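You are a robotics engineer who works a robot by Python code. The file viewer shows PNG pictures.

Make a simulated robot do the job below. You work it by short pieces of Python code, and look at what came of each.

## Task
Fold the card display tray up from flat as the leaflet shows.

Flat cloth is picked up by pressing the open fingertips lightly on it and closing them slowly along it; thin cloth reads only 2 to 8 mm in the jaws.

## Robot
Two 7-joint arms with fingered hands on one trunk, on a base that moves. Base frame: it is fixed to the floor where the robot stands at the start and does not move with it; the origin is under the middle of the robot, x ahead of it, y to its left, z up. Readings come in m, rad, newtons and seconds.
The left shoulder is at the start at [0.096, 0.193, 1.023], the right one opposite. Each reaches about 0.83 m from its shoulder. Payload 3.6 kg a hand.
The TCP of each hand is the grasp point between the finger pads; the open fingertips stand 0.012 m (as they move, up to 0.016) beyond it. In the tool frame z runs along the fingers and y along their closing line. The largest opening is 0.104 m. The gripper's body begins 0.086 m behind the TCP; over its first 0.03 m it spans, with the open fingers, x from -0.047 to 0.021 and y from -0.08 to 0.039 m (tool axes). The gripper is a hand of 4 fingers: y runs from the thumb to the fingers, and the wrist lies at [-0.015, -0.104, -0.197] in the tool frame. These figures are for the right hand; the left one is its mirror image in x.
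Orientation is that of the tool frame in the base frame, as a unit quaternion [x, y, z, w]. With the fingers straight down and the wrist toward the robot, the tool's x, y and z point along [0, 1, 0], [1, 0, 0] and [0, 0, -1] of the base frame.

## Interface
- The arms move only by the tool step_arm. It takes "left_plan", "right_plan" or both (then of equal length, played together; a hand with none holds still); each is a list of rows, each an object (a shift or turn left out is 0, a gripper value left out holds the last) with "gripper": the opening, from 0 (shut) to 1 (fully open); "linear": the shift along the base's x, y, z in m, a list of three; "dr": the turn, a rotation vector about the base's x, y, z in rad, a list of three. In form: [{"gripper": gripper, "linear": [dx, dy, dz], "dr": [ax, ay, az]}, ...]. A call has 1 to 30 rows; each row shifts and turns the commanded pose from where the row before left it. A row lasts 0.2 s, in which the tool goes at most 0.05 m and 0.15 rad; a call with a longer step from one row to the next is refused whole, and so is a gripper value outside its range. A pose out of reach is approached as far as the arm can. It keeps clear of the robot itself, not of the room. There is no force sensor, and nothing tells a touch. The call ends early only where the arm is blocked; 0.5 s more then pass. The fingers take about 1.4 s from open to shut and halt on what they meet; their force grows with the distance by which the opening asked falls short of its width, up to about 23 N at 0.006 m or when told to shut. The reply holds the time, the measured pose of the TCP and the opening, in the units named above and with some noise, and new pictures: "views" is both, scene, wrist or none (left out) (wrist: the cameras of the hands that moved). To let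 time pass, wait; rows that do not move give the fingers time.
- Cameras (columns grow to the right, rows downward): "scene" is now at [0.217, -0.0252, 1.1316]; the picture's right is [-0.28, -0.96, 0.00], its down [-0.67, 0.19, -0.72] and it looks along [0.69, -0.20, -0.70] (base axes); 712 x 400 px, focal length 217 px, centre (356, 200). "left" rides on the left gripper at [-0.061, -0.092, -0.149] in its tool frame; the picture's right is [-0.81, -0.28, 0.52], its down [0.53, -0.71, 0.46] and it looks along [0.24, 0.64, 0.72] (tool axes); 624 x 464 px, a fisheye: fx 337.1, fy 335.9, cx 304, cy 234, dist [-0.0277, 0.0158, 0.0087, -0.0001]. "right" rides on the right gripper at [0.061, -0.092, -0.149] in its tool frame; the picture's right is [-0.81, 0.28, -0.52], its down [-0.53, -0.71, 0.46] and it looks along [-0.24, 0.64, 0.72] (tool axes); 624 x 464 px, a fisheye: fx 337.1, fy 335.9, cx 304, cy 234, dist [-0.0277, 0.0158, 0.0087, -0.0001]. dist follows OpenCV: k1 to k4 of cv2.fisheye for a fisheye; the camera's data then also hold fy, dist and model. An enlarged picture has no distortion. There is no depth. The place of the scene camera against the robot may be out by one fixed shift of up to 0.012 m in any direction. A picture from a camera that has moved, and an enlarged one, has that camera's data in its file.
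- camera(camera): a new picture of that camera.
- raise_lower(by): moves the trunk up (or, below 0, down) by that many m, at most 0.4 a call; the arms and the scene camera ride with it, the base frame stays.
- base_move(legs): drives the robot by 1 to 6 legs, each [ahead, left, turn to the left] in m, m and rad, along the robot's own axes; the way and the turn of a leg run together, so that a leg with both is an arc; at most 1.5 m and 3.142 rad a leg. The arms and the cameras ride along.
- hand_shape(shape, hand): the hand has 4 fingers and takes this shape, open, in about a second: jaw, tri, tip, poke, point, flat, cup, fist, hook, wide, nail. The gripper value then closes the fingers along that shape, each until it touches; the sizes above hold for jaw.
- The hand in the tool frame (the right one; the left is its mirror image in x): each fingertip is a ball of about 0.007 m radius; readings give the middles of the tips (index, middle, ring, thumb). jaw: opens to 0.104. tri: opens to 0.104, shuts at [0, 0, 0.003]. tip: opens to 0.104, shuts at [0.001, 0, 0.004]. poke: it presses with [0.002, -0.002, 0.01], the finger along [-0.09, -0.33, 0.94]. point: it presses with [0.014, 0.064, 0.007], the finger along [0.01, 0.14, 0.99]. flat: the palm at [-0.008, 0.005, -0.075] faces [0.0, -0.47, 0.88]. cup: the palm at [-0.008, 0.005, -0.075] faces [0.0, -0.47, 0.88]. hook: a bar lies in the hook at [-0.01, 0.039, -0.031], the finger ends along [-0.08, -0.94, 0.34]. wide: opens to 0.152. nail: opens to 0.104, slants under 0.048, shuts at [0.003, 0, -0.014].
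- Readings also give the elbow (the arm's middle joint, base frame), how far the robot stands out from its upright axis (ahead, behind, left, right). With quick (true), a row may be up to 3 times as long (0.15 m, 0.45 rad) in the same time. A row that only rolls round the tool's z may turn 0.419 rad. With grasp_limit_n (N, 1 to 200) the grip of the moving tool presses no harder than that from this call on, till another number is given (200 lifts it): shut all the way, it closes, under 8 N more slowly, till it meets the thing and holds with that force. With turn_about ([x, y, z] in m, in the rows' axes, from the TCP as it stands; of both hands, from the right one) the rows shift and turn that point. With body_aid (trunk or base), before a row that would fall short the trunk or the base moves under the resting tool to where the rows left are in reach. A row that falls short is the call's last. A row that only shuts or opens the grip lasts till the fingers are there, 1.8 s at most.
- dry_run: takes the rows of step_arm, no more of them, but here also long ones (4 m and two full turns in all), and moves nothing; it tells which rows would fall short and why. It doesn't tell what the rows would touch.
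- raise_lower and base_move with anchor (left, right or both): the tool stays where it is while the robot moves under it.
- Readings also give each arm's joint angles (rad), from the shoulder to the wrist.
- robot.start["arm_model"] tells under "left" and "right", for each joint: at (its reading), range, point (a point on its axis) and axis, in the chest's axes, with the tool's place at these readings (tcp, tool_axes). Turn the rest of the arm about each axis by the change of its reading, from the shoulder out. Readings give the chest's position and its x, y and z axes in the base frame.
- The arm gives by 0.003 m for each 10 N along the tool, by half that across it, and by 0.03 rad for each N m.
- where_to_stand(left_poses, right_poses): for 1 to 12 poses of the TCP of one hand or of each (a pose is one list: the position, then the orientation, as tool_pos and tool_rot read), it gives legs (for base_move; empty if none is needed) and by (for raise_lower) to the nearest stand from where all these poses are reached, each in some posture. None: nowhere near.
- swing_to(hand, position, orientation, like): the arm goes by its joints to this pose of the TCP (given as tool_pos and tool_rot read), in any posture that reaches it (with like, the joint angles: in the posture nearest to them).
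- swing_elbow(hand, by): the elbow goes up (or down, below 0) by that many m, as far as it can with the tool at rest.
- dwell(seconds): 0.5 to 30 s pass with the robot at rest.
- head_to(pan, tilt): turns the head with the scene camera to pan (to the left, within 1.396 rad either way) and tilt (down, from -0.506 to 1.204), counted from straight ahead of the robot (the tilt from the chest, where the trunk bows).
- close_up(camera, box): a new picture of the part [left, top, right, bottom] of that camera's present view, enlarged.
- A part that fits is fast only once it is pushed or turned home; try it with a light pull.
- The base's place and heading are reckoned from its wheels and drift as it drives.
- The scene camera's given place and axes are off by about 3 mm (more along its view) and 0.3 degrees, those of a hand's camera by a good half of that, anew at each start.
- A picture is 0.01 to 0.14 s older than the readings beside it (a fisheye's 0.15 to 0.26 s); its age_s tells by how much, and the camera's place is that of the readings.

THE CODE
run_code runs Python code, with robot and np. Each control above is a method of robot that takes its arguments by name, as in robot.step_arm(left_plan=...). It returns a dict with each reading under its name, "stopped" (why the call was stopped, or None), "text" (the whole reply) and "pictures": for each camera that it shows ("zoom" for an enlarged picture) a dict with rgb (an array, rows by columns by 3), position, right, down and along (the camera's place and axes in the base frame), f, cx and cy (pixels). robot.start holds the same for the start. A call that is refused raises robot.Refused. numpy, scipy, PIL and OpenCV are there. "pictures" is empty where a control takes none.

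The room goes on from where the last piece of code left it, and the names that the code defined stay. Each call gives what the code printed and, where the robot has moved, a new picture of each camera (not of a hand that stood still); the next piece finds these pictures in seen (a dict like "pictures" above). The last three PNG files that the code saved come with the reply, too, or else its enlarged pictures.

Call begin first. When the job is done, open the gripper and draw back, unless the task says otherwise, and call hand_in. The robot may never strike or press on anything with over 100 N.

Request:
begin()

```text
The code runs in /workdir/runs/start0.
time_s: 0.0
left_tool_pos: [0.5107, -0.0216, 1.0161]
left_tool_rot: [0.707, 0.707, 0.0, 0.001]
left_grip_width: 0.1036
left_shape: jaw
left_fingertips: [[-0.0057, 0.058, 0.0029], [0.011, 0.0596, 0.004], [0.0284, 0.0597, -0.0002], [-0.0003, -0.0588, 0.0018]]
left_joint angles: [2.327, 0.25, -1.056, 1.817, 1.114, -2.011, 1.328]
left_elbow: [0.4012, 0.2475, 1.0717]
right_tool_pos: [0.3222, -0.4036, 0.9937]
right_tool_rot: [0.707, 0.707, 0.0, 0.0]
right_grip_width: 0.1037
right_shape: jaw
right_fingertips: [[0.0065, 0.0578, 0.003], [-0.0114, 0.059, 0.005], [-0.0281, 0.0583, 0.0003], [0.0002, -0.0595, 0.0026]]
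right_joint angles: [0.311, 1.236, 1.344, 2.271, 1.648, -1.951, 0.401]
right_elbow: [0.077, -0.4967, 0.9509]
trunk travel left (down, up): [-0.25, 0.286]
robot x, y, heading: [0.0036, -0.0002, -0.001]
stands out: [0.586, 0.292, 0.31, 0.56]
chest position: [0.0786, -0.0004, 1.0339]
chest axes: [[0.8012, 0.0, -0.5984], [0.0, 1.0, 0.0], [0.5984, 0.0, 0.8012]]
head pan, tilt: [-0.283, 0.773]
at 0 s; pictures: scene, right, left
```

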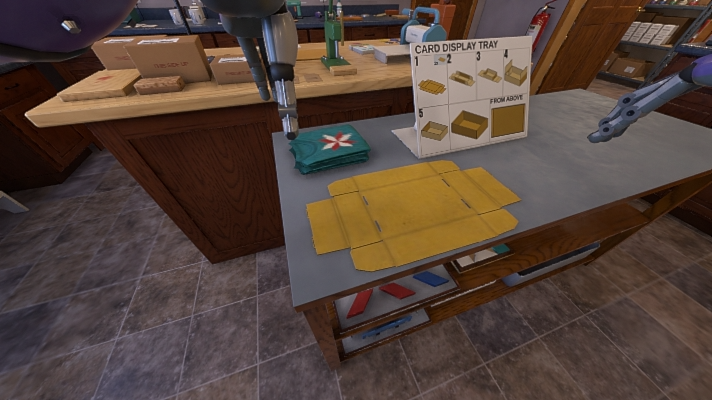

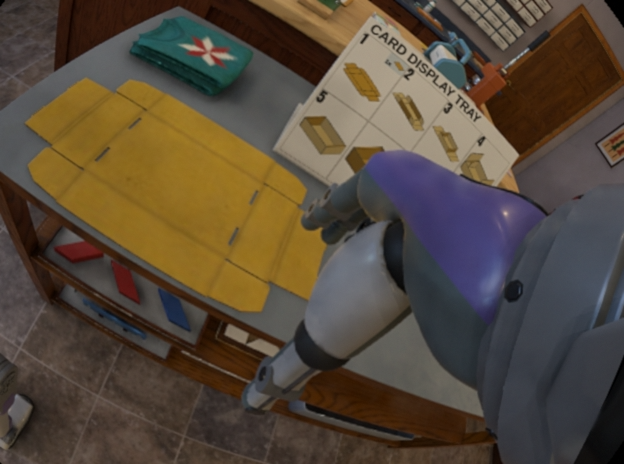

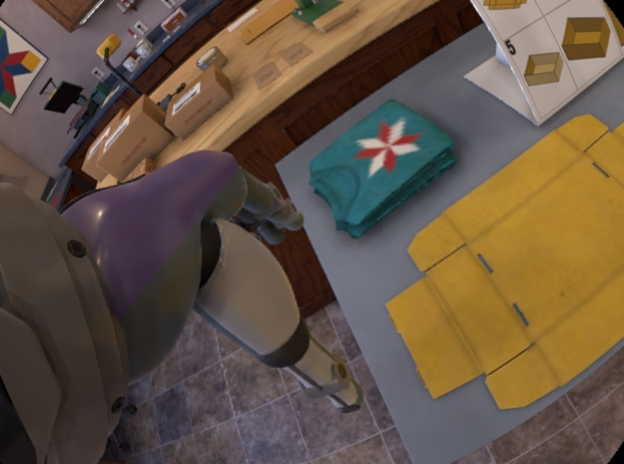

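```python
from PIL import Image
r=robot.close_up(camera='scene',box=[400,30,540,165]); Image.fromarray(r['pictures']['zoom']['rgb']).save('leaf.png'); print(r['pictures']['zoom']['rgb'].shape)
r=robot.close_up(camera='scene',box=[295,150,535,285]); Image.fromarray(r['pictures']['zoom']['rgb']).save('blank.png')
print(r['text'])
print(robot.start.keys())
print(robot.start['arm_model'])
print({k:v for k,v in robot.start['pictures']['scene'].items() if k!='rgb'})
```

```text
(400, 712, 3)
2.96 times; it has an f, cx and cy of its own
dict_keys(['stopped', 'text', 'time_s', 'left_tool_pos', 'left_tool_rot', 'left_grip_width', 'left_shape', 'left_fingertips', 'left_joint angles', 'left_elbow', 'right_tool_pos', 'right_tool_rot', 'right_grip_width', 'right_shape', 'right_fingertips', 'right_joint angles', 'right_elbow', 'trunk travel left (down, up)', 'robot x, y, heading', 'stands out', 'chest position', 'chest axes', 'head pan, tilt', 'pictures', 'arm_model'])
{'left': {'at': [2.32635, 0.24923, -1.05662, 1.81689, 1.11335, -2.0101, 1.32767], 'range': [[-1.15192, 2.96706], [-0.40143, 2.56563], [-2.56563, 2.56563], [0.03491, 2.51327], [-2.86234, 2.86234], [-2.00713, 2.00713], [-3.00197, 3.00197]], 'point': [[0.02, 0.1246, 0.0], [0.02, 0.1926, 0.0], [0.086, 0.2157, 0.0622], [0.2348, 0.245, 0.2221], [0.2215, 0.165, 0.2747], [0.1535, -0.0071, 0.339], [0.2063, -0.007, 0.3236]], 'axis': [[0.0, -1.0, 0.0], [-0.6857, 0.0, 0.7279], [-0.7054, -0.2467, -0.6645], [0.6854, -0.4766, -0.5506], [0.3472, 0.8785, -0.3282], [-0.2716, -0.2407, -0.9318], [-0.96, -0.0001, 0.2798]], 'slides': [False, False, False, False, False, False, False], 'tcp': [0.3552, -0.022, 0.2434], 'tool_axes': [[-0.0001, 1.0, 0.0], [0.8013, 0.0001, 0.5983], [0.5983, 0.0001, -0.8013]]}, 'right': {'at': [0.31154, 1.23587,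 1.34443, 2.27015, 1.64811, -1.9511, 0.4016], 'range': [[-1.15192, 2.96706], [-0.40143, 2.56563], [-2.56563, 2.56563], [0.03491, 2.51327], [-2.86234, 2.86234], [-2.00713, 2.00713], [-3.00197, 3.00197]], 'point': [[0.02, -0.1246, 0.0], [0.02, -0.1926, 0.0], [0.0294, -0.281, -0.0293], [0.0494, -0.4966, -0.07], [0.0396, -0.4903, 0.0259], [0.0166, -0.4192, 0.2069], [0.0694, -0.4192, 0.1915]], 'axis': [[0.0, -1.0, 0.0], [-0.9519, 0.0, -0.3065], [0.1007, -0.9445, -0.3128], [-0.9926, -0.0738, -0.097], [-0.1173, 0.363, 0.9244], [0.1096, -0.9204, 0.3753], [0.96, 0.0002, -0.2798]], 'slides': [False, False, False, False, False, False, False], 'tcp': [0.2183, -0.4041, 0.1114], 'tool_axes': [[-0.0002, 1.0, 0.0], [0.8013, 0.0001, 0.5983], [0.5983, 0.0001, -0.8013]]}}
{'position': array([ 0.217 , -0.0252,  1.1316]), 'right': array([-0.2789, -0.9603,  0.    ]), 'down': array([-0.6709,  0.1948, -0.7155]), 'along': array([ 0.6871, -0.1995, -0.6986]), 'f': 216.7, 'cx': 356.0, 'cy': 200.0, 'age_s': 0.029}
at 0 s; pictures: leaf.png, blank.png
```

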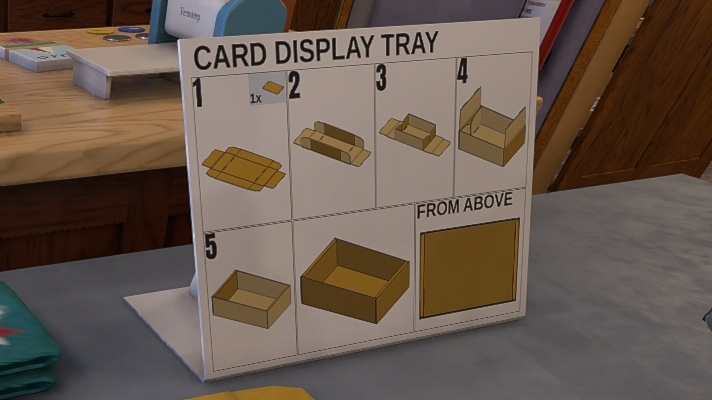

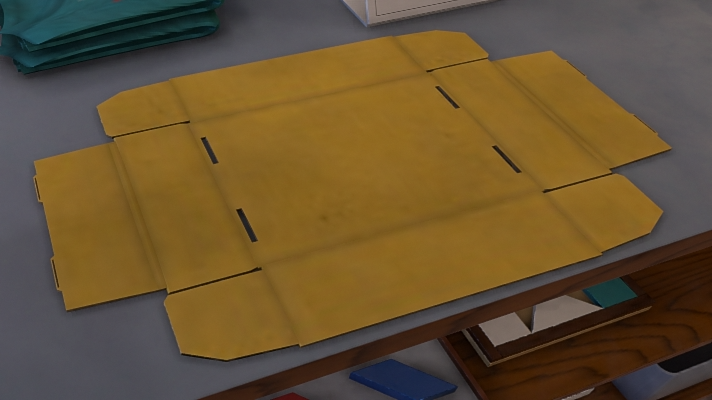

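```python
for n,b in [('a',[410,55,475,105]),('b',[468,48,535,100]),('c',[415,95,535,160])]:
    r=robot.close_up(camera='scene',box=b); im=Image.fromarray(r['pictures']['zoom']['rgb']); im=im.resize((im.width*2,im.height*2),Image.LANCZOS); im.save(n+'.png'); print(r['text'])
```

```text
8.00 times; it has an f, cx and cy of its own
7.69 times; it has an f, cx and cy of its own
5.93 times; it has an f, cx and cy of its own
at 0 s; pictures: a.png, b.png, c.png
```

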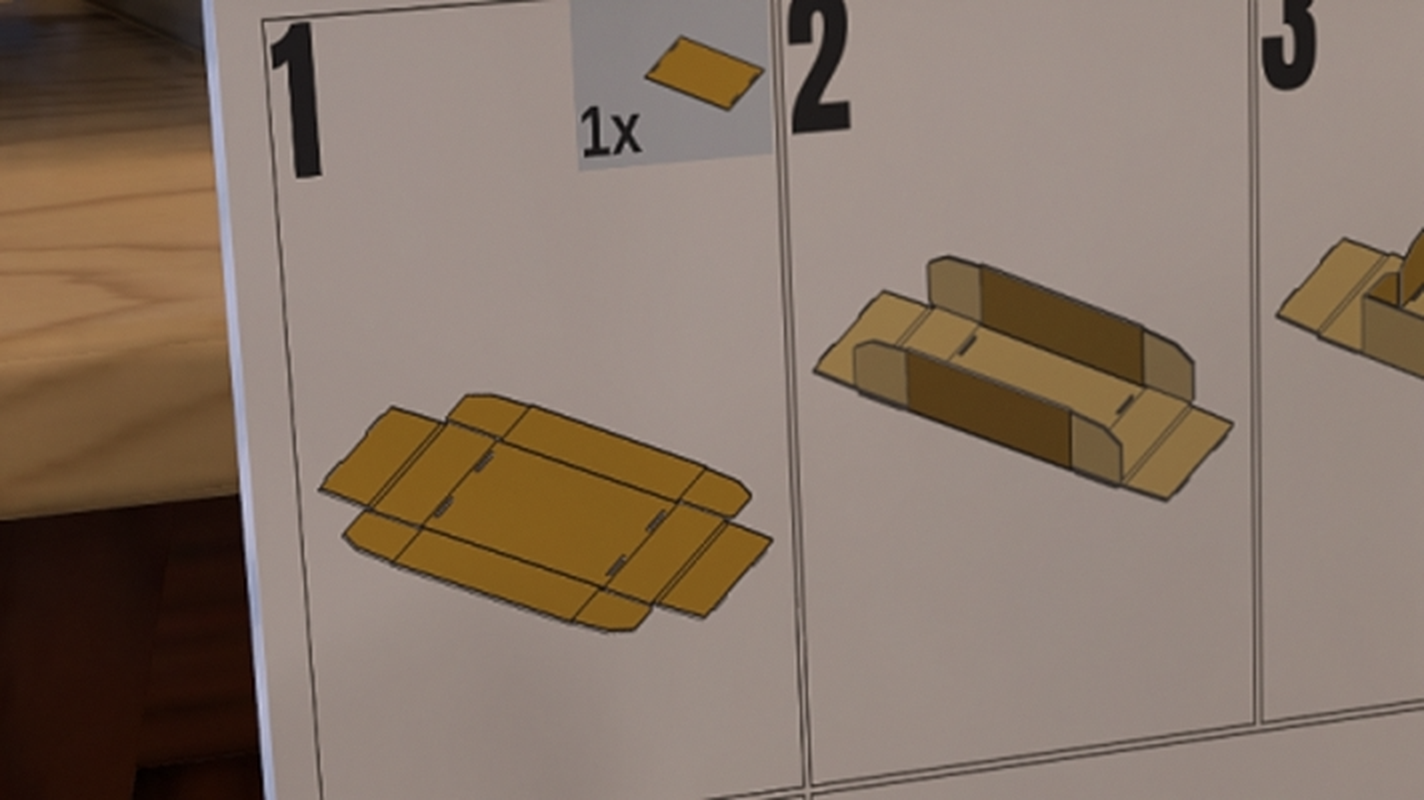

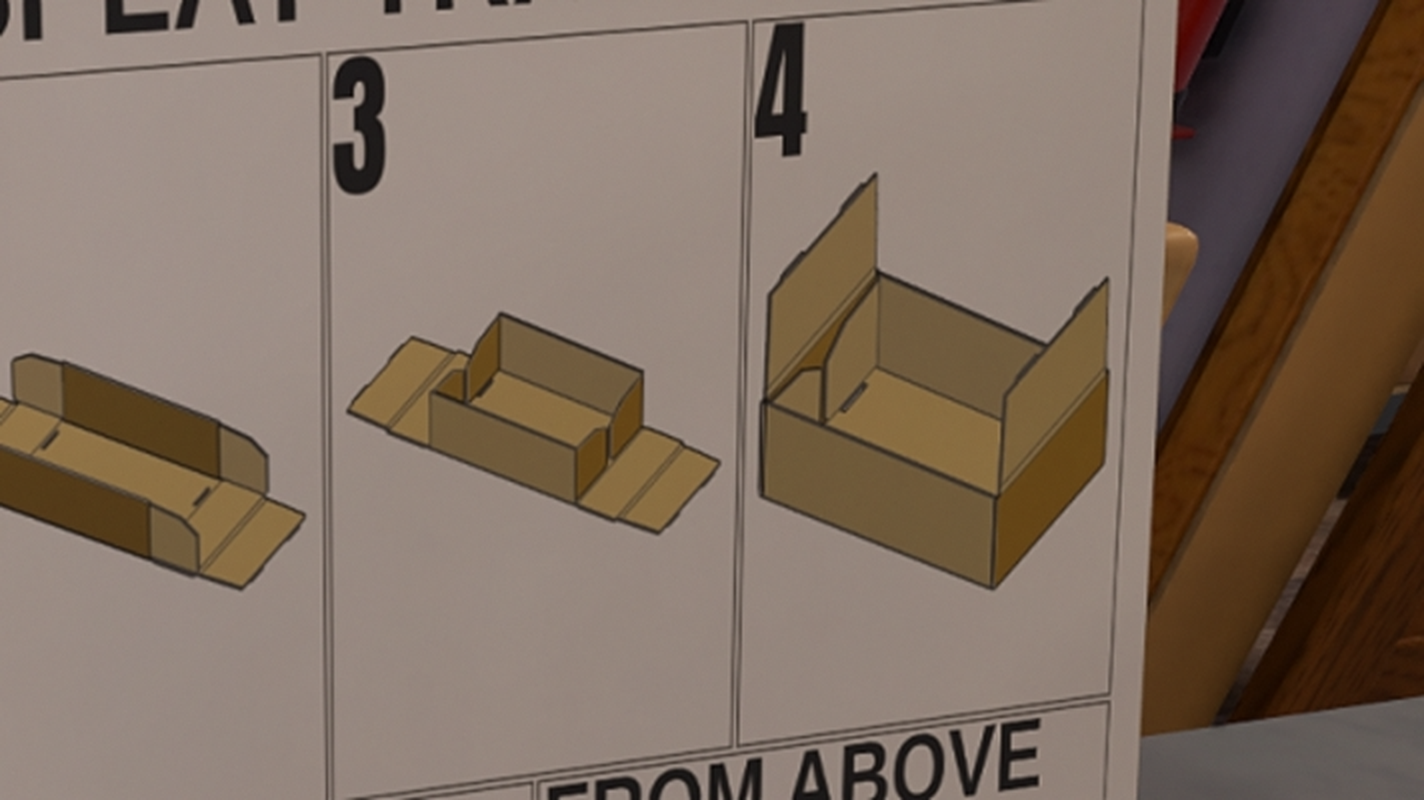

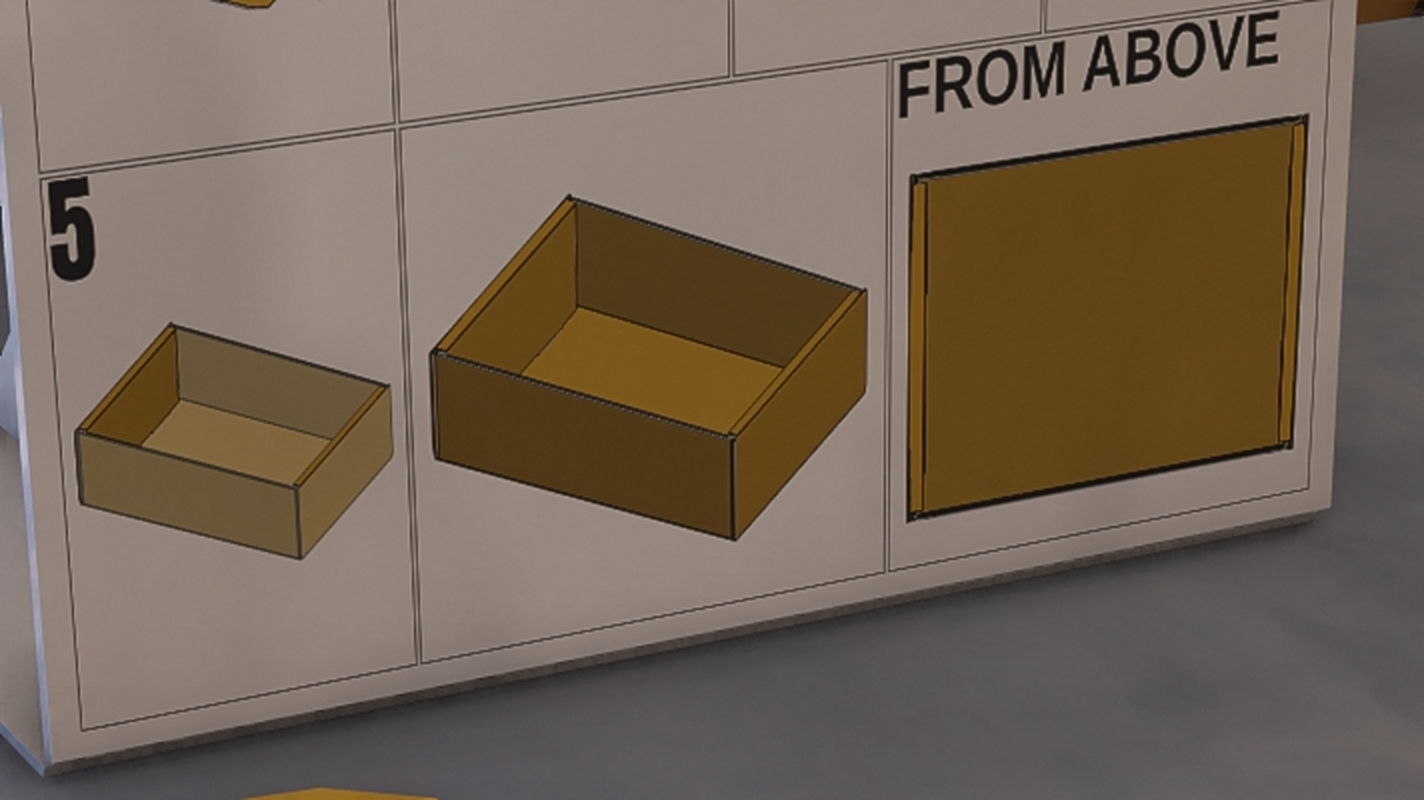

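```python
import cv2
from scipy.spatial.transform import Rotation as R
np.set_printoptions(precision=4,suppress=True,linewidth=150)
def ray(p,u,v):
    x=(u-p['cx'])/p['f']; y=(v-p['cy'])/p.get('fy',p['f'])
    if p.get('dist') is not None and len(p.get('dist')):
        pt=cv2.fisheye.undistortPoints(np.array([[[x,y]]],float),np.eye(3),np.array(p['dist'],float))
        x,y=pt[0,0]
    d=np.array(p['along'])+x*np.array(p['right'])+y*np.array(p['down'])
    return np.array(p['position'],float),d/np.linalg.norm(d)
def onz(p,u,v,z):
    o,d=ray(p,u,v); return o+d*(z-o[2])/d[2]
def proj(p,P):
    P=np.atleast_2d(np.array(P,float))-np.array(p['position'])
    X=np.stack([P@p['right'],P@p['down'],P@p['along']],1)
    if p.get('dist') is not None and len(p.get('dist')):
        r=np.hypot(X[:,0],X[:,1]); th=np.arctan2(r,X[:,2]); k=p['dist']
        td=th*(1+k[0]*th**2+k[1]*th**4+k[2]*th**6+k[3]*th**8)
        xy=X[:,:2]*(td/np.maximum(r,1e-9))[:,None]
    else: xy=X[:,:2]/X[:,2:]
    return np.stack([p['cx']+p['f']*xy[:,0],p['cy']+p.get('fy',p['f'])*xy[:,1]],1)
def tri(obs):
    A=np.zeros((3,3));b=np.zeros(3);rs=[]
    for p,u,v in obs:
        o,d=ray(p,u,v);M=np.eye(3)-np.outer(d,d);A+=M;b+=M@o;rs.append((o,M))
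    X=np.linalg.solve(A,b)
    return X,[float(np.linalg.norm(M@(X-o))) for o,M in rs]
def save(p,n,s=1):
    im=Image.fromarray(p['rgb'] if isinstance(p,dict) else p)
    if s!=1: im=im.resize((int(im.width*s),int(im.height*s)),Image.LANCZOS)
    im.save(n+'.png')
def zoom(cam,box,n=None,s=1):
    p=robot.close_up(camera=cam,box=[int(b) for b in box])['pictures']['zoom']
    if n: save(p,n,s)
    return p
zs=zoom('scene',[295,150,535,285],'a',2)
zr=zoom('right',[15,65,345,320],'b',2)
zl=zoom('left',[370,100,624,420],'c',2)
for z in (zs,zr,zl): print({k:v for k,v in z.items() if k!='rgb'},z['rgb'].shape)
print({k:v for k,v in robot.start['pictures']['left'].items() if k!='rgb'})
```

```text
{'position': array([ 0.217 , -0.0252,  1.1316]), 'right': array([-0.2789, -0.9603,  0.    ]), 'down': array([-0.6709,  0.1948, -0.7155]), 'along': array([ 0.6871, -0.1995, -0.6986]), 'f': 642.0, 'cx': 181.2, 'cy': 148.1, 'age_s': 0.029} (400, 712, 3)
{'position': array([ 0.2303, -0.3423,  1.1425]), 'right': array([ 0.2762, -0.8101,  0.5171]), 'down': array([-0.7134, -0.5333, -0.4546]), 'along': array([ 0.644 , -0.2434, -0.7253]), 'f': 424.4, 'cx': 566.6, 'cy': 401.4, 'age_s': 0.196} (624, 624, 3)
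{'position': array([ 0.4191, -0.083 ,  1.1665]), 'right': array([-0.2765, -0.8098, -0.5176]), 'down': array([-0.7135,  0.5338, -0.4539]), 'along': array([ 0.6438,  0.2437, -0.7253]), 'f': 384.5, 'cx': -48.2, 'cy': 248.5, 'age_s': 0.21} (624, 624, 3)
{'position': array([ 0.4191, -0.083 ,  1.1665]), 'right': array([-0.2765, -0.8098, -0.5176]), 'down': array([-0.7135,  0.5338, -0.4539]), 'along': array([ 0.6438,  0.2437, -0.7253]), 'f': 337.1, 'cx': 304.0, 'cy': 234.0, 'fy': 335.9, 'dist': array([-0.0277,  0.0158,  0.0087, -0.0001]), 'model': 'fisheye', 'age_s': 0.21}
at 0 s; pictures: a.png, b.png, c.png
```

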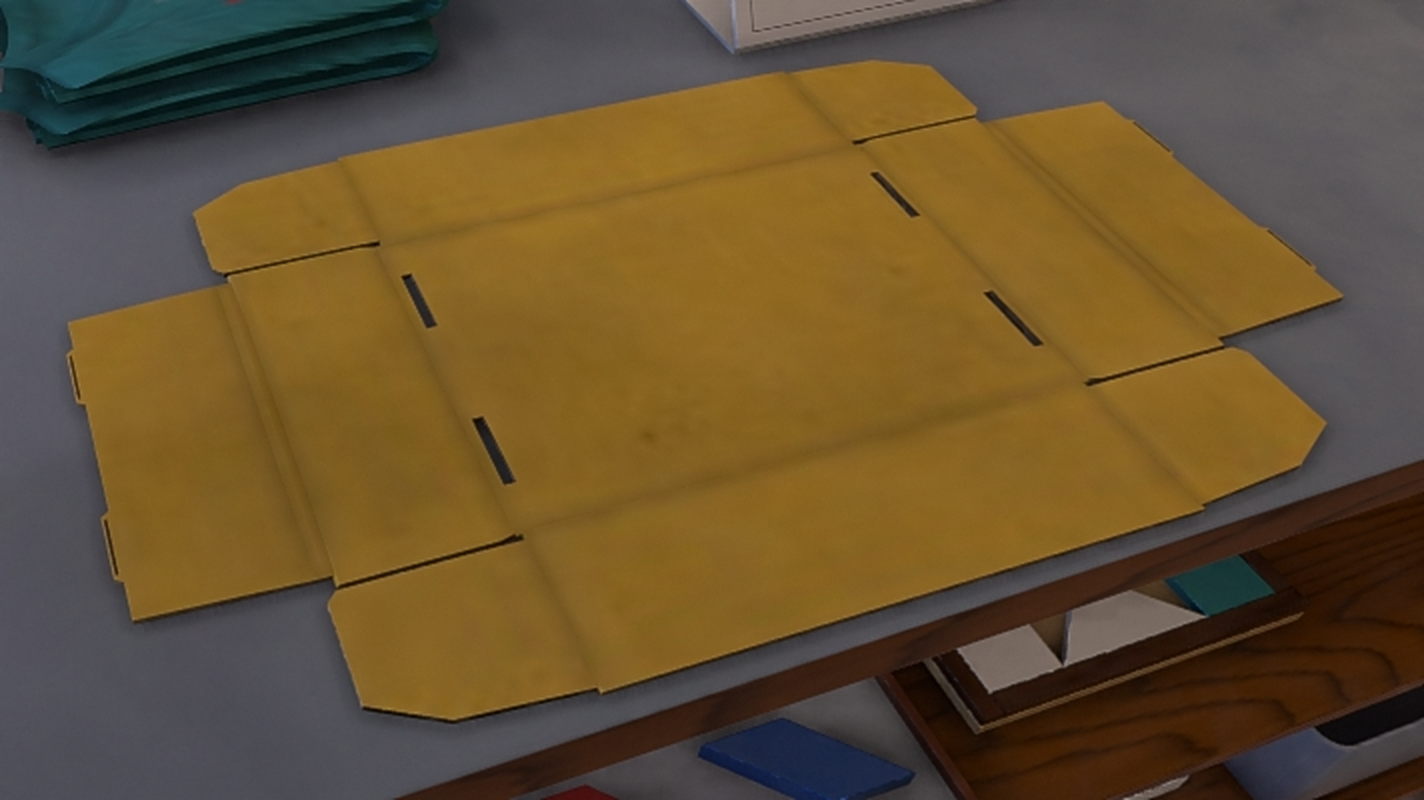

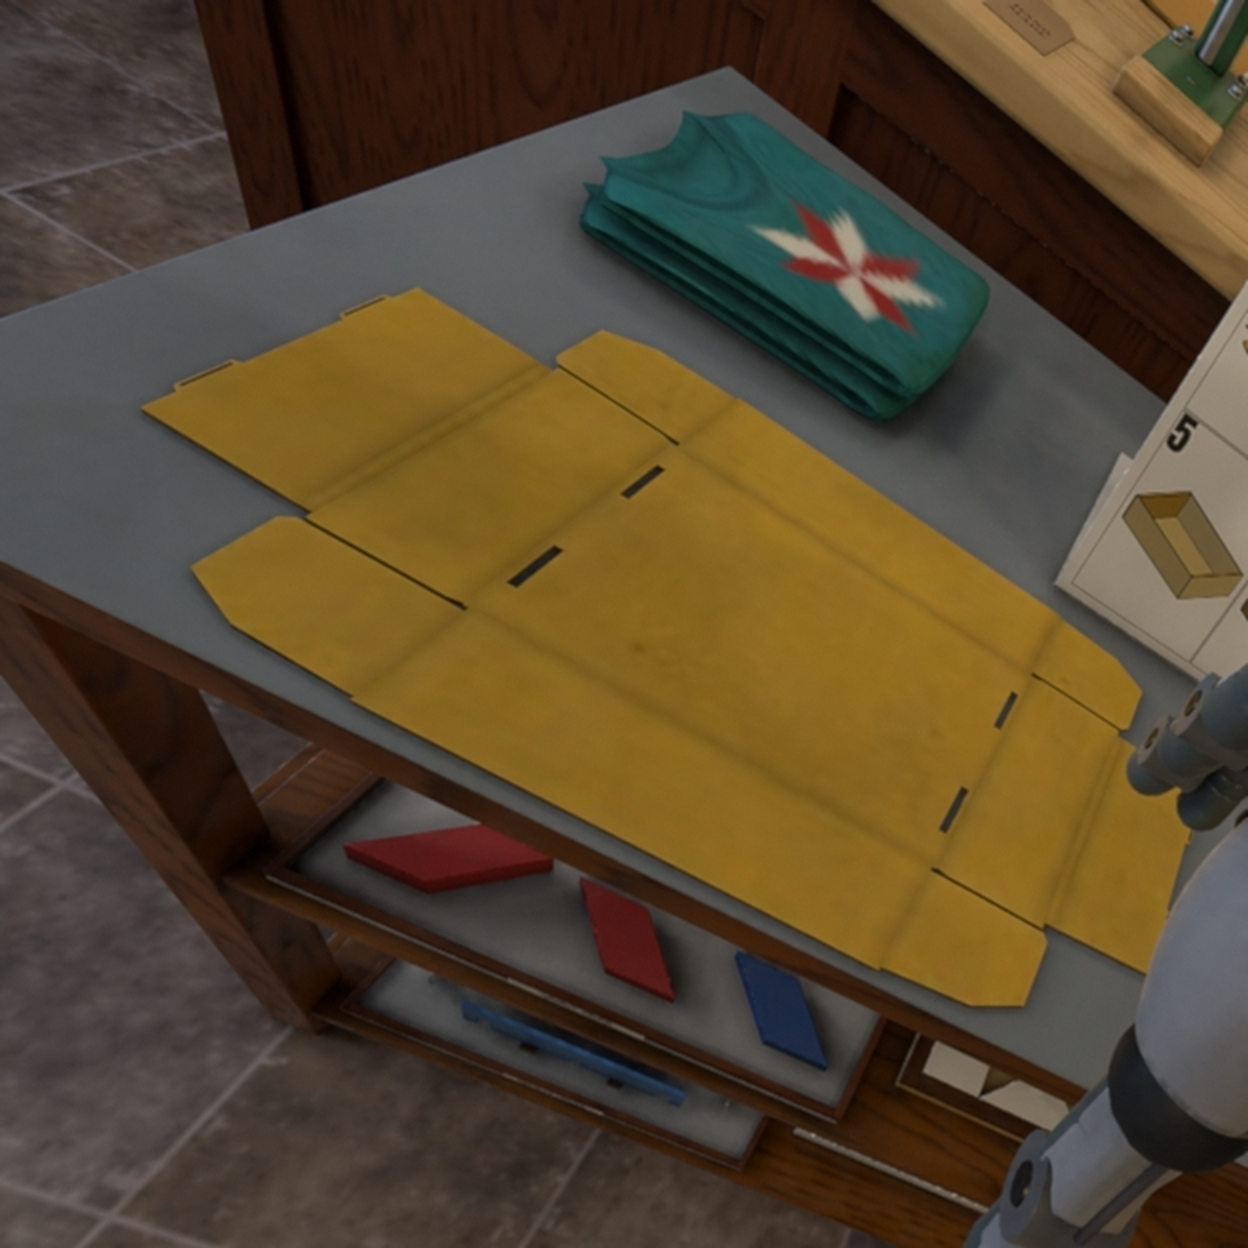

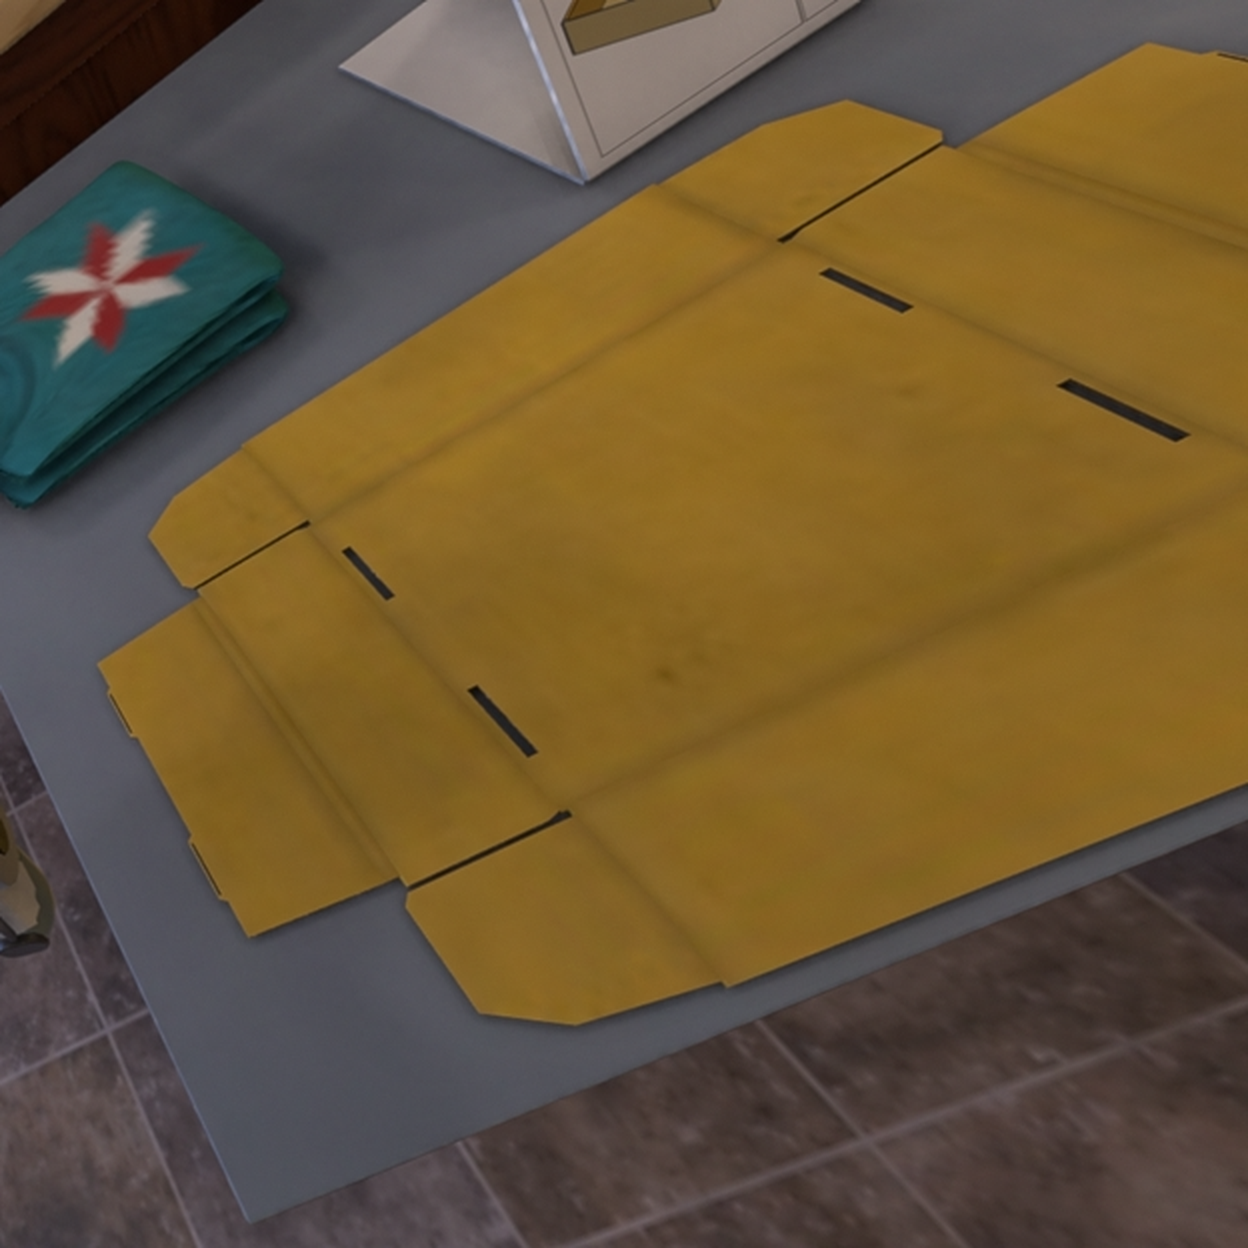

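```python
pts={ # scene, right, left (2x coordinates)
'baseFL':((380,243),(679,443),(309,523)),
'baseNL':((522,538),(466,607),(570,814)),
'baseFR':((853,143),(1032,675),(779,240)),
'baseNR':((1087,383),(933,870),None),
'slotFL':((419,300),(643,482),(368,573)),
'slotNL':((494,450),(536,566),(502,721)),
'slotFR':((895,194),(1006,710),(866,290)),
'slotNR':((1013,318),(954,809),(1123,410)),
'flapLF':((68,323),(420,288),(98,664)),
'flapLN':((133,620),(142,408),(251,936)),
'flapRF':((1104,101),None,(1147,43)),
'wallNL':((601,692),(352,700),(727,987)),
'wallNR':((1203,510),(879,969),None),
'wallFL':((339,158),(738,398),(243,445)),
'wallFR':((783,72),(1062,617),(654,185)),
'earNL1':((363,708),(192,567),(479,1012)),
'earNL2':((455,720),(232,625),(575,1024)),
'earNR1':((1326,423),(1025,1004),None),
'earNR2':((1301,463),(972,1005),None),
'earFL1':((193,213),(603,331),(149,537)),
'earFR1':((931,66),(1142,692),(848,100)),
'endLN':((337,585),(306,517),(408,886)),
'endLF':((228,277),(556,368),(198,591)),
'endRF':((977,118),(1120,733),(943,145)),
'endRN':((1223,345),(1044,925),None),
'leaf':((735,52),(1057,583),(585,182)),
}
P0={}
for k,v in pts.items():
    obs=[(z,q[0]/2,q[1]/2) for z,q in zip((zs,zr,zl),v) if q]
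    X,e=tri(obs);P0[k]=X
    s=''
    if v[1] and v[2]: s=tri(obs[1:])
    print(k,X,np.array(e),s)
```

```text
baseFL [ 0.6069 -0.1473  0.7634] [0.0013 0.0018 0.0015] (array([ 0.6063, -0.1478,  0.7632]), [0.001512947921175956, 0.0015129479211760445])
baseNL [ 0.4508 -0.1517  0.7616] [0.0011 0.0014 0.0023] (array([ 0.4503, -0.1525,  0.7632]), [0.0017494544499791578, 0.0017494544499790869])
baseFR [ 0.6138 -0.3788  0.7627] [0.0008 0.0029 0.0023] (array([ 0.6144, -0.3789,  0.7615]), [0.0025314778431670703, 0.0025314778431670035])
baseNR [ 0.4544 -0.3827  0.7646] [0.0005 0.0005] 
slotFL [ 0.5692 -0.1528  0.7631] [0.0015 0.0025 0.0022] (array([ 0.5686, -0.1534,  0.763 ]), [0.002227048187591764, 0.002227048187591906])
slotNL [ 0.4886 -0.1552  0.7623] [0.0009 0.002  0.0022] (array([ 0.4881, -0.1557,  0.7629]), [0.002039844941196079, 0.002039844941195931])
slotFR [ 0.5746 -0.3755  0.7643] [0.0007 0.0022 0.0019] (array([ 0.5752, -0.3754,  0.7635]), [0.0019985071852178936, 0.001998507185217818])
slotNR [ 0.4943 -0.3781  0.7638] [0.0008 0.0018 0.0021] (array([ 0.4947, -0.3779,  0.7638]), [0.0019135913955177304, 0.0019135913955177605])
flapLF [ 0.5963 -0.0146  0.762 ] [0.0028 0.0019 0.0028] (array([ 0.5945, -0.0166,  0.7632]), [0.0018021435820851704, 0.0018021435820851067])
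flapLN [ 0.4553 -0.0187  0.7609] [0.0026 0.0021 0.0036] (array([ 0.454 , -0.0211,  0.7632]), [0.002475559134845159, 0.002475559134845127])
flapRF [ 0.6138 -0.5194  0.7586] [0.0009 0.0009] 
wallNL [ 0.3902 -0.1544  0.7604] [0.0008 0.0016 0.0022] (array([ 0.39  , -0.155 ,  0.7617]), [0.001828982221811736, 0.0018289822218118272])
wallNR [ 0.3944 -0.3834  0.7637] [0.0006 0.0006] 
wallFL [ 0.6663 -0.1461  0.7642] [0.0021 0.0028 0.0023] (array([ 0.6653, -0.1469,  0.7641]), [0.0022970438165399462, 0.0022970438165398196])
wallFR [ 0.6735 -0.3762  0.7632] [0.0008 0.0019 0.0012] (array([ 0.674 , -0.3765,  0.7621]), [0.001519648262116917, 0.001519648262116641])
earNL1 [ 0.4061 -0.0817  0.76  ] [0.0015 0.0017 0.0029] (array([ 0.4057, -0.0832,  0.7624]), [0.00207254414862591, 0.0020725441486260108])
earNL2 [ 0.394  -0.1074  0.7602] [0.001  0.002  0.0026] (array([ 0.3937, -0.1082,  0.7615]), [0.0022292417991517156, 0.002229241799151737])
earNR1 [ 0.4136 -0.4539  0.7659] [0.0008 0.0008] 
earNR2 [ 0.4002 -0.4297  0.7662] [0.0003 0.0003] 
earFL1 [ 0.6475 -0.0751  0.7631] [0.0026 0.0023 0.0022] (array([ 0.6461, -0.0763,  0.7632]), [0.0017639023197506918, 0.0017639023197507098])
earFR1 [ 0.6567 -0.448   0.7646] [0.0012 0.0023 0.002 ] (array([ 0.6579, -0.4482,  0.7632]), [0.002024669280520949, 0.002024669280520721])
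endLN [ 0.45   -0.0858  0.7609] [0.0018 0.0018 0.0028] (array([ 0.4491, -0.0873,  0.7627]), [0.0020318100437295493, 0.0020318100437295545])
endLF [ 0.6036 -0.0811  0.7631] [0.0023 0.003  0.0026] (array([ 0.6026, -0.082 ,  0.7629]), [0.002566633519121275, 0.0025666335191210942])
endRF [ 0.615  -0.446   0.7623] [0.0015 0.0025 0.002 ] (array([ 0.6164, -0.4463,  0.7603]), [0.0020496979082955673, 0.0020496979082953973])
endRN [ 0.4575 -0.447   0.7658] [0.001 0.001] 
leaf [ 0.6967 -0.3617  0.764 ] [0.0003 0.0009 0.0009] (array([ 0.697 , -0.3616,  0.7638]), [0.0008737595706081031, 0.0008737595706083388])
at 0 s; pictures: none, as the robot has not moved
```

```python
def topview(p,z,xr,yr,res=0.0005,grid=0.05):
    xs=np.arange(xr[1],xr[0],-res); ys=np.arange(yr[1],yr[0],-res)
    X,Y=np.meshgrid(xs,ys,indexing='ij')
    uv=proj(p,np.stack([X.ravel(),Y.ravel(),np.full(X.size,z)],1)).reshape(X.shape+(2,)).astype(np.float32)
    im=cv2.remap(p['rgb'],uv[...,0]-0.5*0,uv[...,1],cv2.INTER_CUBIC).copy()
    if grid:
        for x in np.arange(np.ceil(xr[0]/grid)*grid,xr[1],grid):
            r=int(round((xr[1]-x)/res)); cv2.line(im,(0,r),(12,r),(255,255,255),1); cv2.putText(im,'%.2f'%x,(14,r+4),0,0.4,(255,255,255),1)
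            for y in np.arange(np.ceil(yr[0]/grid)*grid,yr[1],grid):
                c=int(round((yr[1]-y)/res)); cv2.drawMarker(im,(c,r),(255,255,255),cv2.MARKER_CROSS,5,1)
        for y in np.arange(np.ceil(yr[0]/grid)*grid,yr[1],grid):
            c=int(round((yr[1]-y)/res)); cv2.putText(im,'%.2f'%y,(c-20,12),0,0.4,(255,255,255),1)
    return im
save(topview(zs,0.763,(0.35,0.72),(-0.56,0.04)),'a')
save(topview(robot.start['pictures']['scene'],0.761,(0.2,1.1),(-1.2,0.2),res=0.0012,grid=0.1),'b')
save(topview(zl,0.763,(0.35,0.72),(-0.56,0.04)),'c')
```

```text
at 0 s; pictures: a.png, b.png, c.png
```

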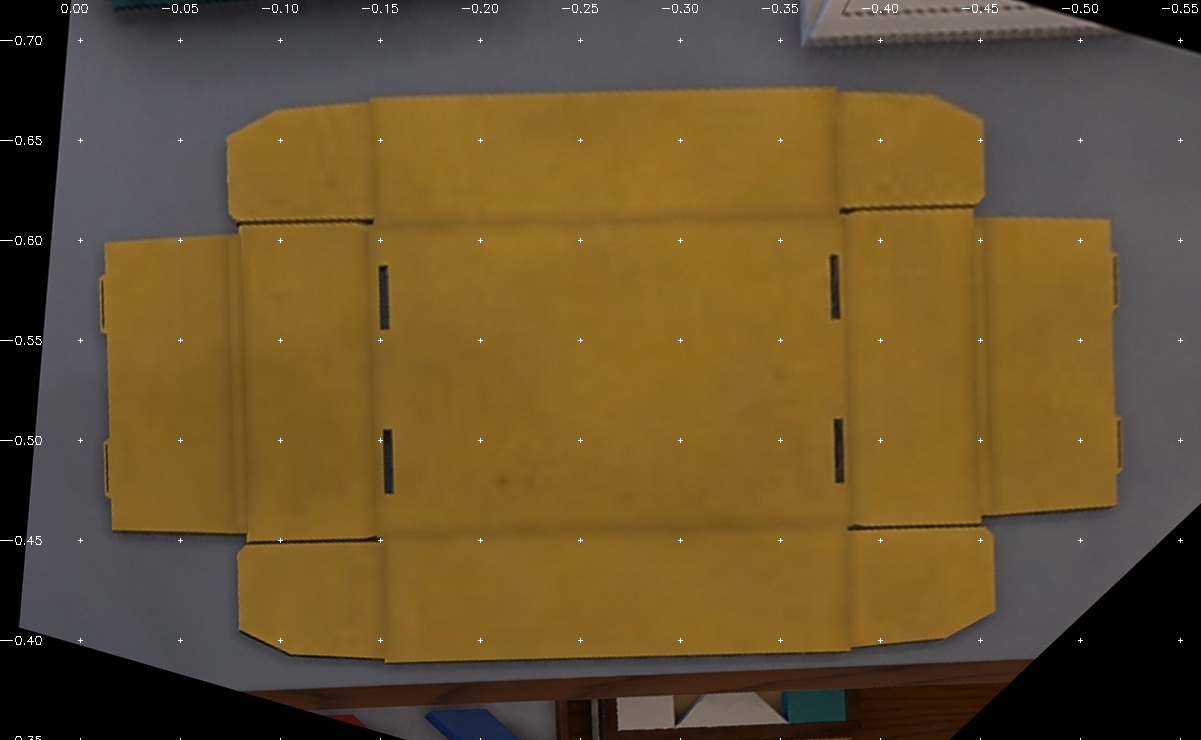

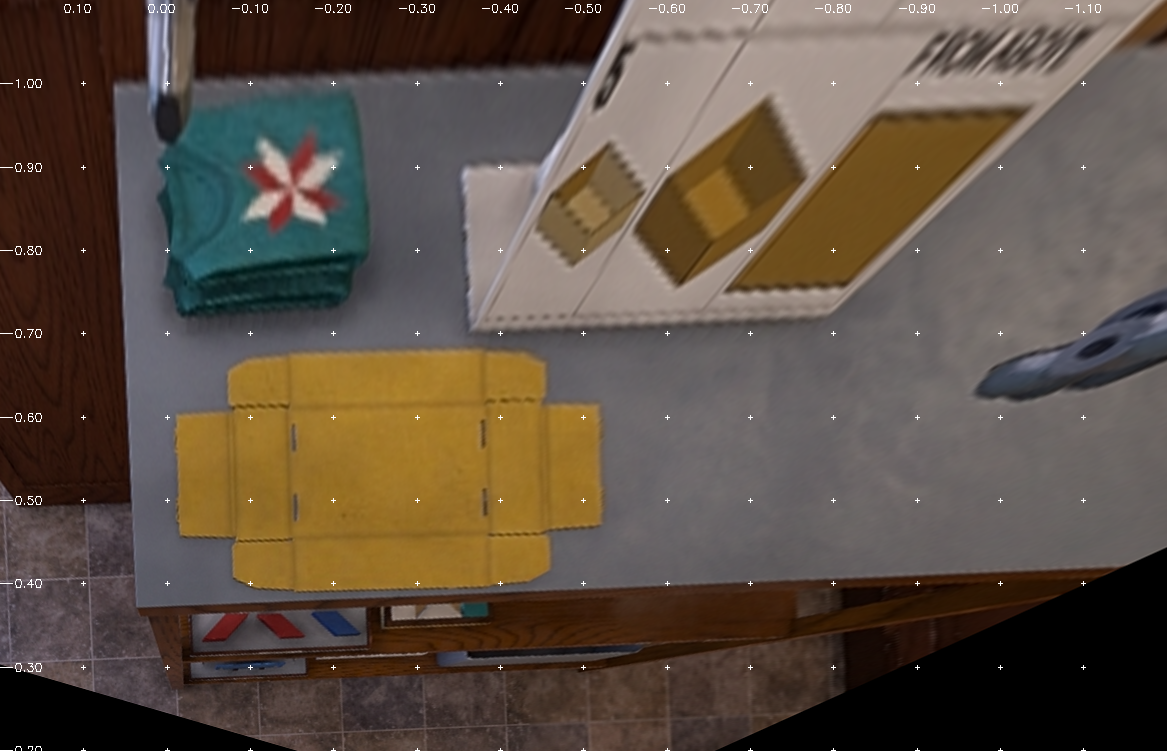

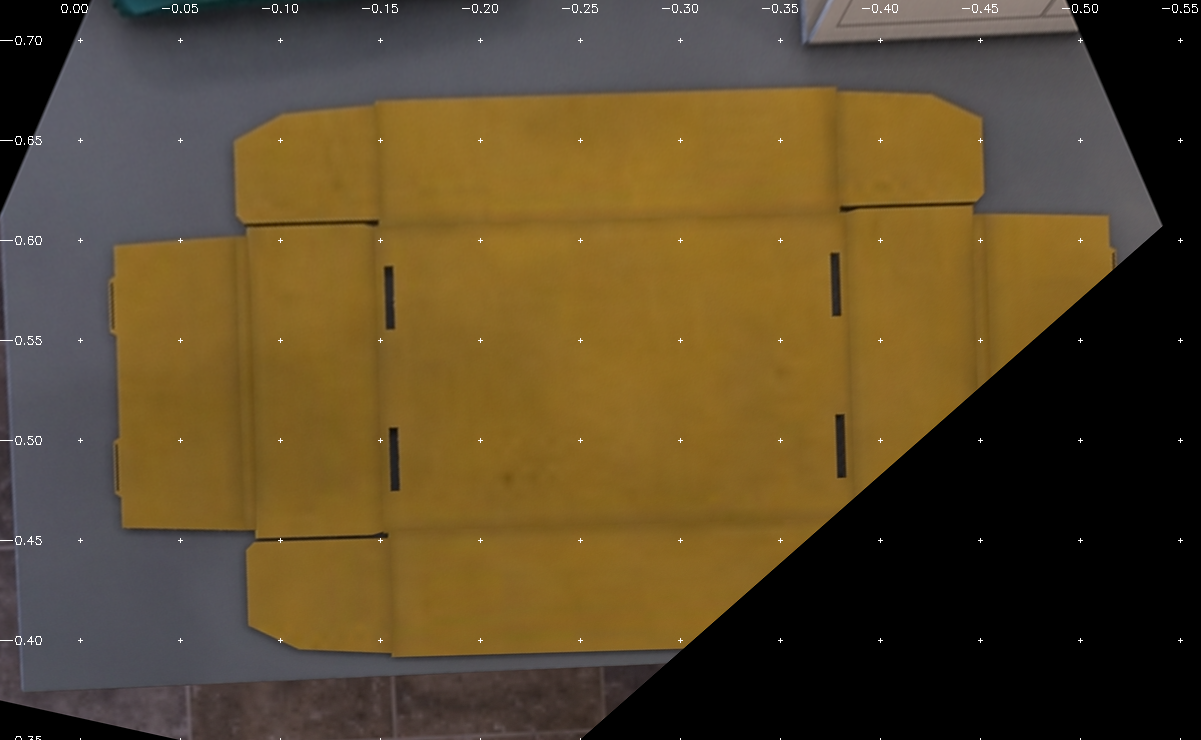

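```python
r=robot.base_move(legs=[[0,-0.265,0]]); print(r['text'])
r=robot.hand_shape(shape='nail',hand='right'); print(r['text'])
r=robot.head_to(pan=0,tilt=0.6); print(r['text'])
```

```text
time_s: 3.2
left_tool_pos: [0.5104, -0.2806, 1.0166]
left_tool_rot: [0.707, 0.708, 0.0, 0.001]
left_grip_width: 0.1036
left_shape: jaw
left_fingertips: [[-0.0057, 0.058, 0.0029], [0.011, 0.0596, 0.004], [0.0284, 0.0597, -0.0002], [-0.0003, -0.0588, 0.0018]]
left_joint angles: [2.327, 0.25, -1.056, 1.817, 1.114, -2.011, 1.328]
left_elbow: [0.3991, -0.0119, 1.0687]
right_tool_pos: [0.3212, -0.6646, 0.9943]
right_tool_rot: [0.706, 0.708, 0.0, 0.0]
right_grip_width: 0.1037
right_shape: jaw
right_fingertips: [[0.0065, 0.0578, 0.003], [-0.0114, 0.059, 0.005], [-0.0281, 0.0583, 0.0003], [0.0002, -0.0595, 0.0026]]
right_joint angles: [0.312, 1.236, 1.344, 2.271, 1.648, -1.951, 0.401]
right_elbow: [0.0783, -0.7554, 0.9475]
trunk travel left (down, up): [-0.25, 0.286]
robot x, y, heading: [-0.0009, -0.2621, -0.001]
stands out: [0.586, 0.292, 0.309, 0.56]
chest position: [0.0803, -0.261, 1.0345]
chest axes: [[0.8012, 0.0015, -0.5984], [-0.0017, 1.0, 0.0003], [0.5984, 0.0008, 0.8012]]
head pan, tilt: [-0.283, 0.773]
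time_s: 4.1
left_tool_pos: [0.5104, -0.2805, 1.0166]
left_tool_rot: [0.707, 0.708, 0.0, 0.001]
left_grip_width: 0.1036
left_shape: jaw
left_fingertips: [[-0.0057, 0.058, 0.0029], [0.011, 0.0596, 0.004], [0.0284, 0.0597, -0.0002], [-0.0003, -0.0588, 0.0018]]
left_joint angles: [2.327, 0.25, -1.056, 1.817, 1.114, -2.011, 1.328]
left_elbow: [0.3991, -0.0119, 1.0687]
right_tool_pos: [0.3212, -0.6646, 0.9944]
right_tool_rot: [0.706, 0.708, 0.0, 0.0]
right_grip_width: 0.0973
right_shape: nail
right_fingertips: [[-0.0008, 0.0583, 0.0018], [-0.009, -0.0035, -0.0417], [-0.0249, -0.0071, -0.0523], [0.0002, -0.0595, 0.0026]]
right_joint angles: [0.312, 1.236, 1.344, 2.271, 1.648, -1.951, 0.401]
right_elbow: [0.0783, -0.7554, 0.9475]
trunk travel left (down, up): [-0.25, 0.286]
robot x, y, heading: [-0.0009, -0.2623, -0.001]
stands out: [0.586, 0.292, 0.31, 0.56]
chest position: [0.0803, -0.261, 1.0345]
chest axes: [[0.8012, 0.0014, -0.5984], [-0.0017, 1.0, 0.0], [0.5984, 0.001, 0.8012]]
head pan, tilt: [-0.283, 0.773]
time_s: 5.4
left_tool_pos: [0.5104, -0.2805, 1.0166]
left_tool_rot: [0.707, 0.708, 0.0, 0.001]
left_grip_width: 0.1036
left_shape: jaw
left_fingertips: [[-0.0057, 0.058, 0.0029], [0.011, 0.0596, 0.004], [0.0284, 0.0597, -0.0002], [-0.0003, -0.0588, 0.0018]]
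left_joint angles: [2.327, 0.25, -1.056, 1.817, 1.114, -2.011, 1.328]
left_elbow: [0.3991, -0.0119, 1.0687]
right_tool_pos: [0.3213, -0.6646, 0.9944]
right_tool_rot: [0.706, 0.708, 0.0, 0.0]
right_grip_width: 0.0973
right_shape: nail
right_fingertips: [[-0.0008, 0.0583, 0.0018], [-0.0086, -0.0028, -0.0467], [-0.0254, -0.0069, -0.055], [-0.0002, -0.0592, 0.0021]]
right_joint angles: [0.311, 1.236, 1.344, 2.271, 1.648, -1.951, 0.401]
right_elbow: [0.0783, -0.7554, 0.9475]
trunk travel left (down, up): [-0.25, 0.286]
robot x, y, heading: [-0.0009, -0.2623, -0.001]
stands out: [0.586, 0.292, 0.31, 0.56]
chest position: [0.0803, -0.2609, 1.0345]
chest axes: [[0.8012, 0.0014, -0.5984], [-0.0017, 1.0, 0.0], [0.5984, 0.001, 0.8012]]
head pan, tilt: [0.0, 0.599]
at 5 s; pictures: scene, right, left
```

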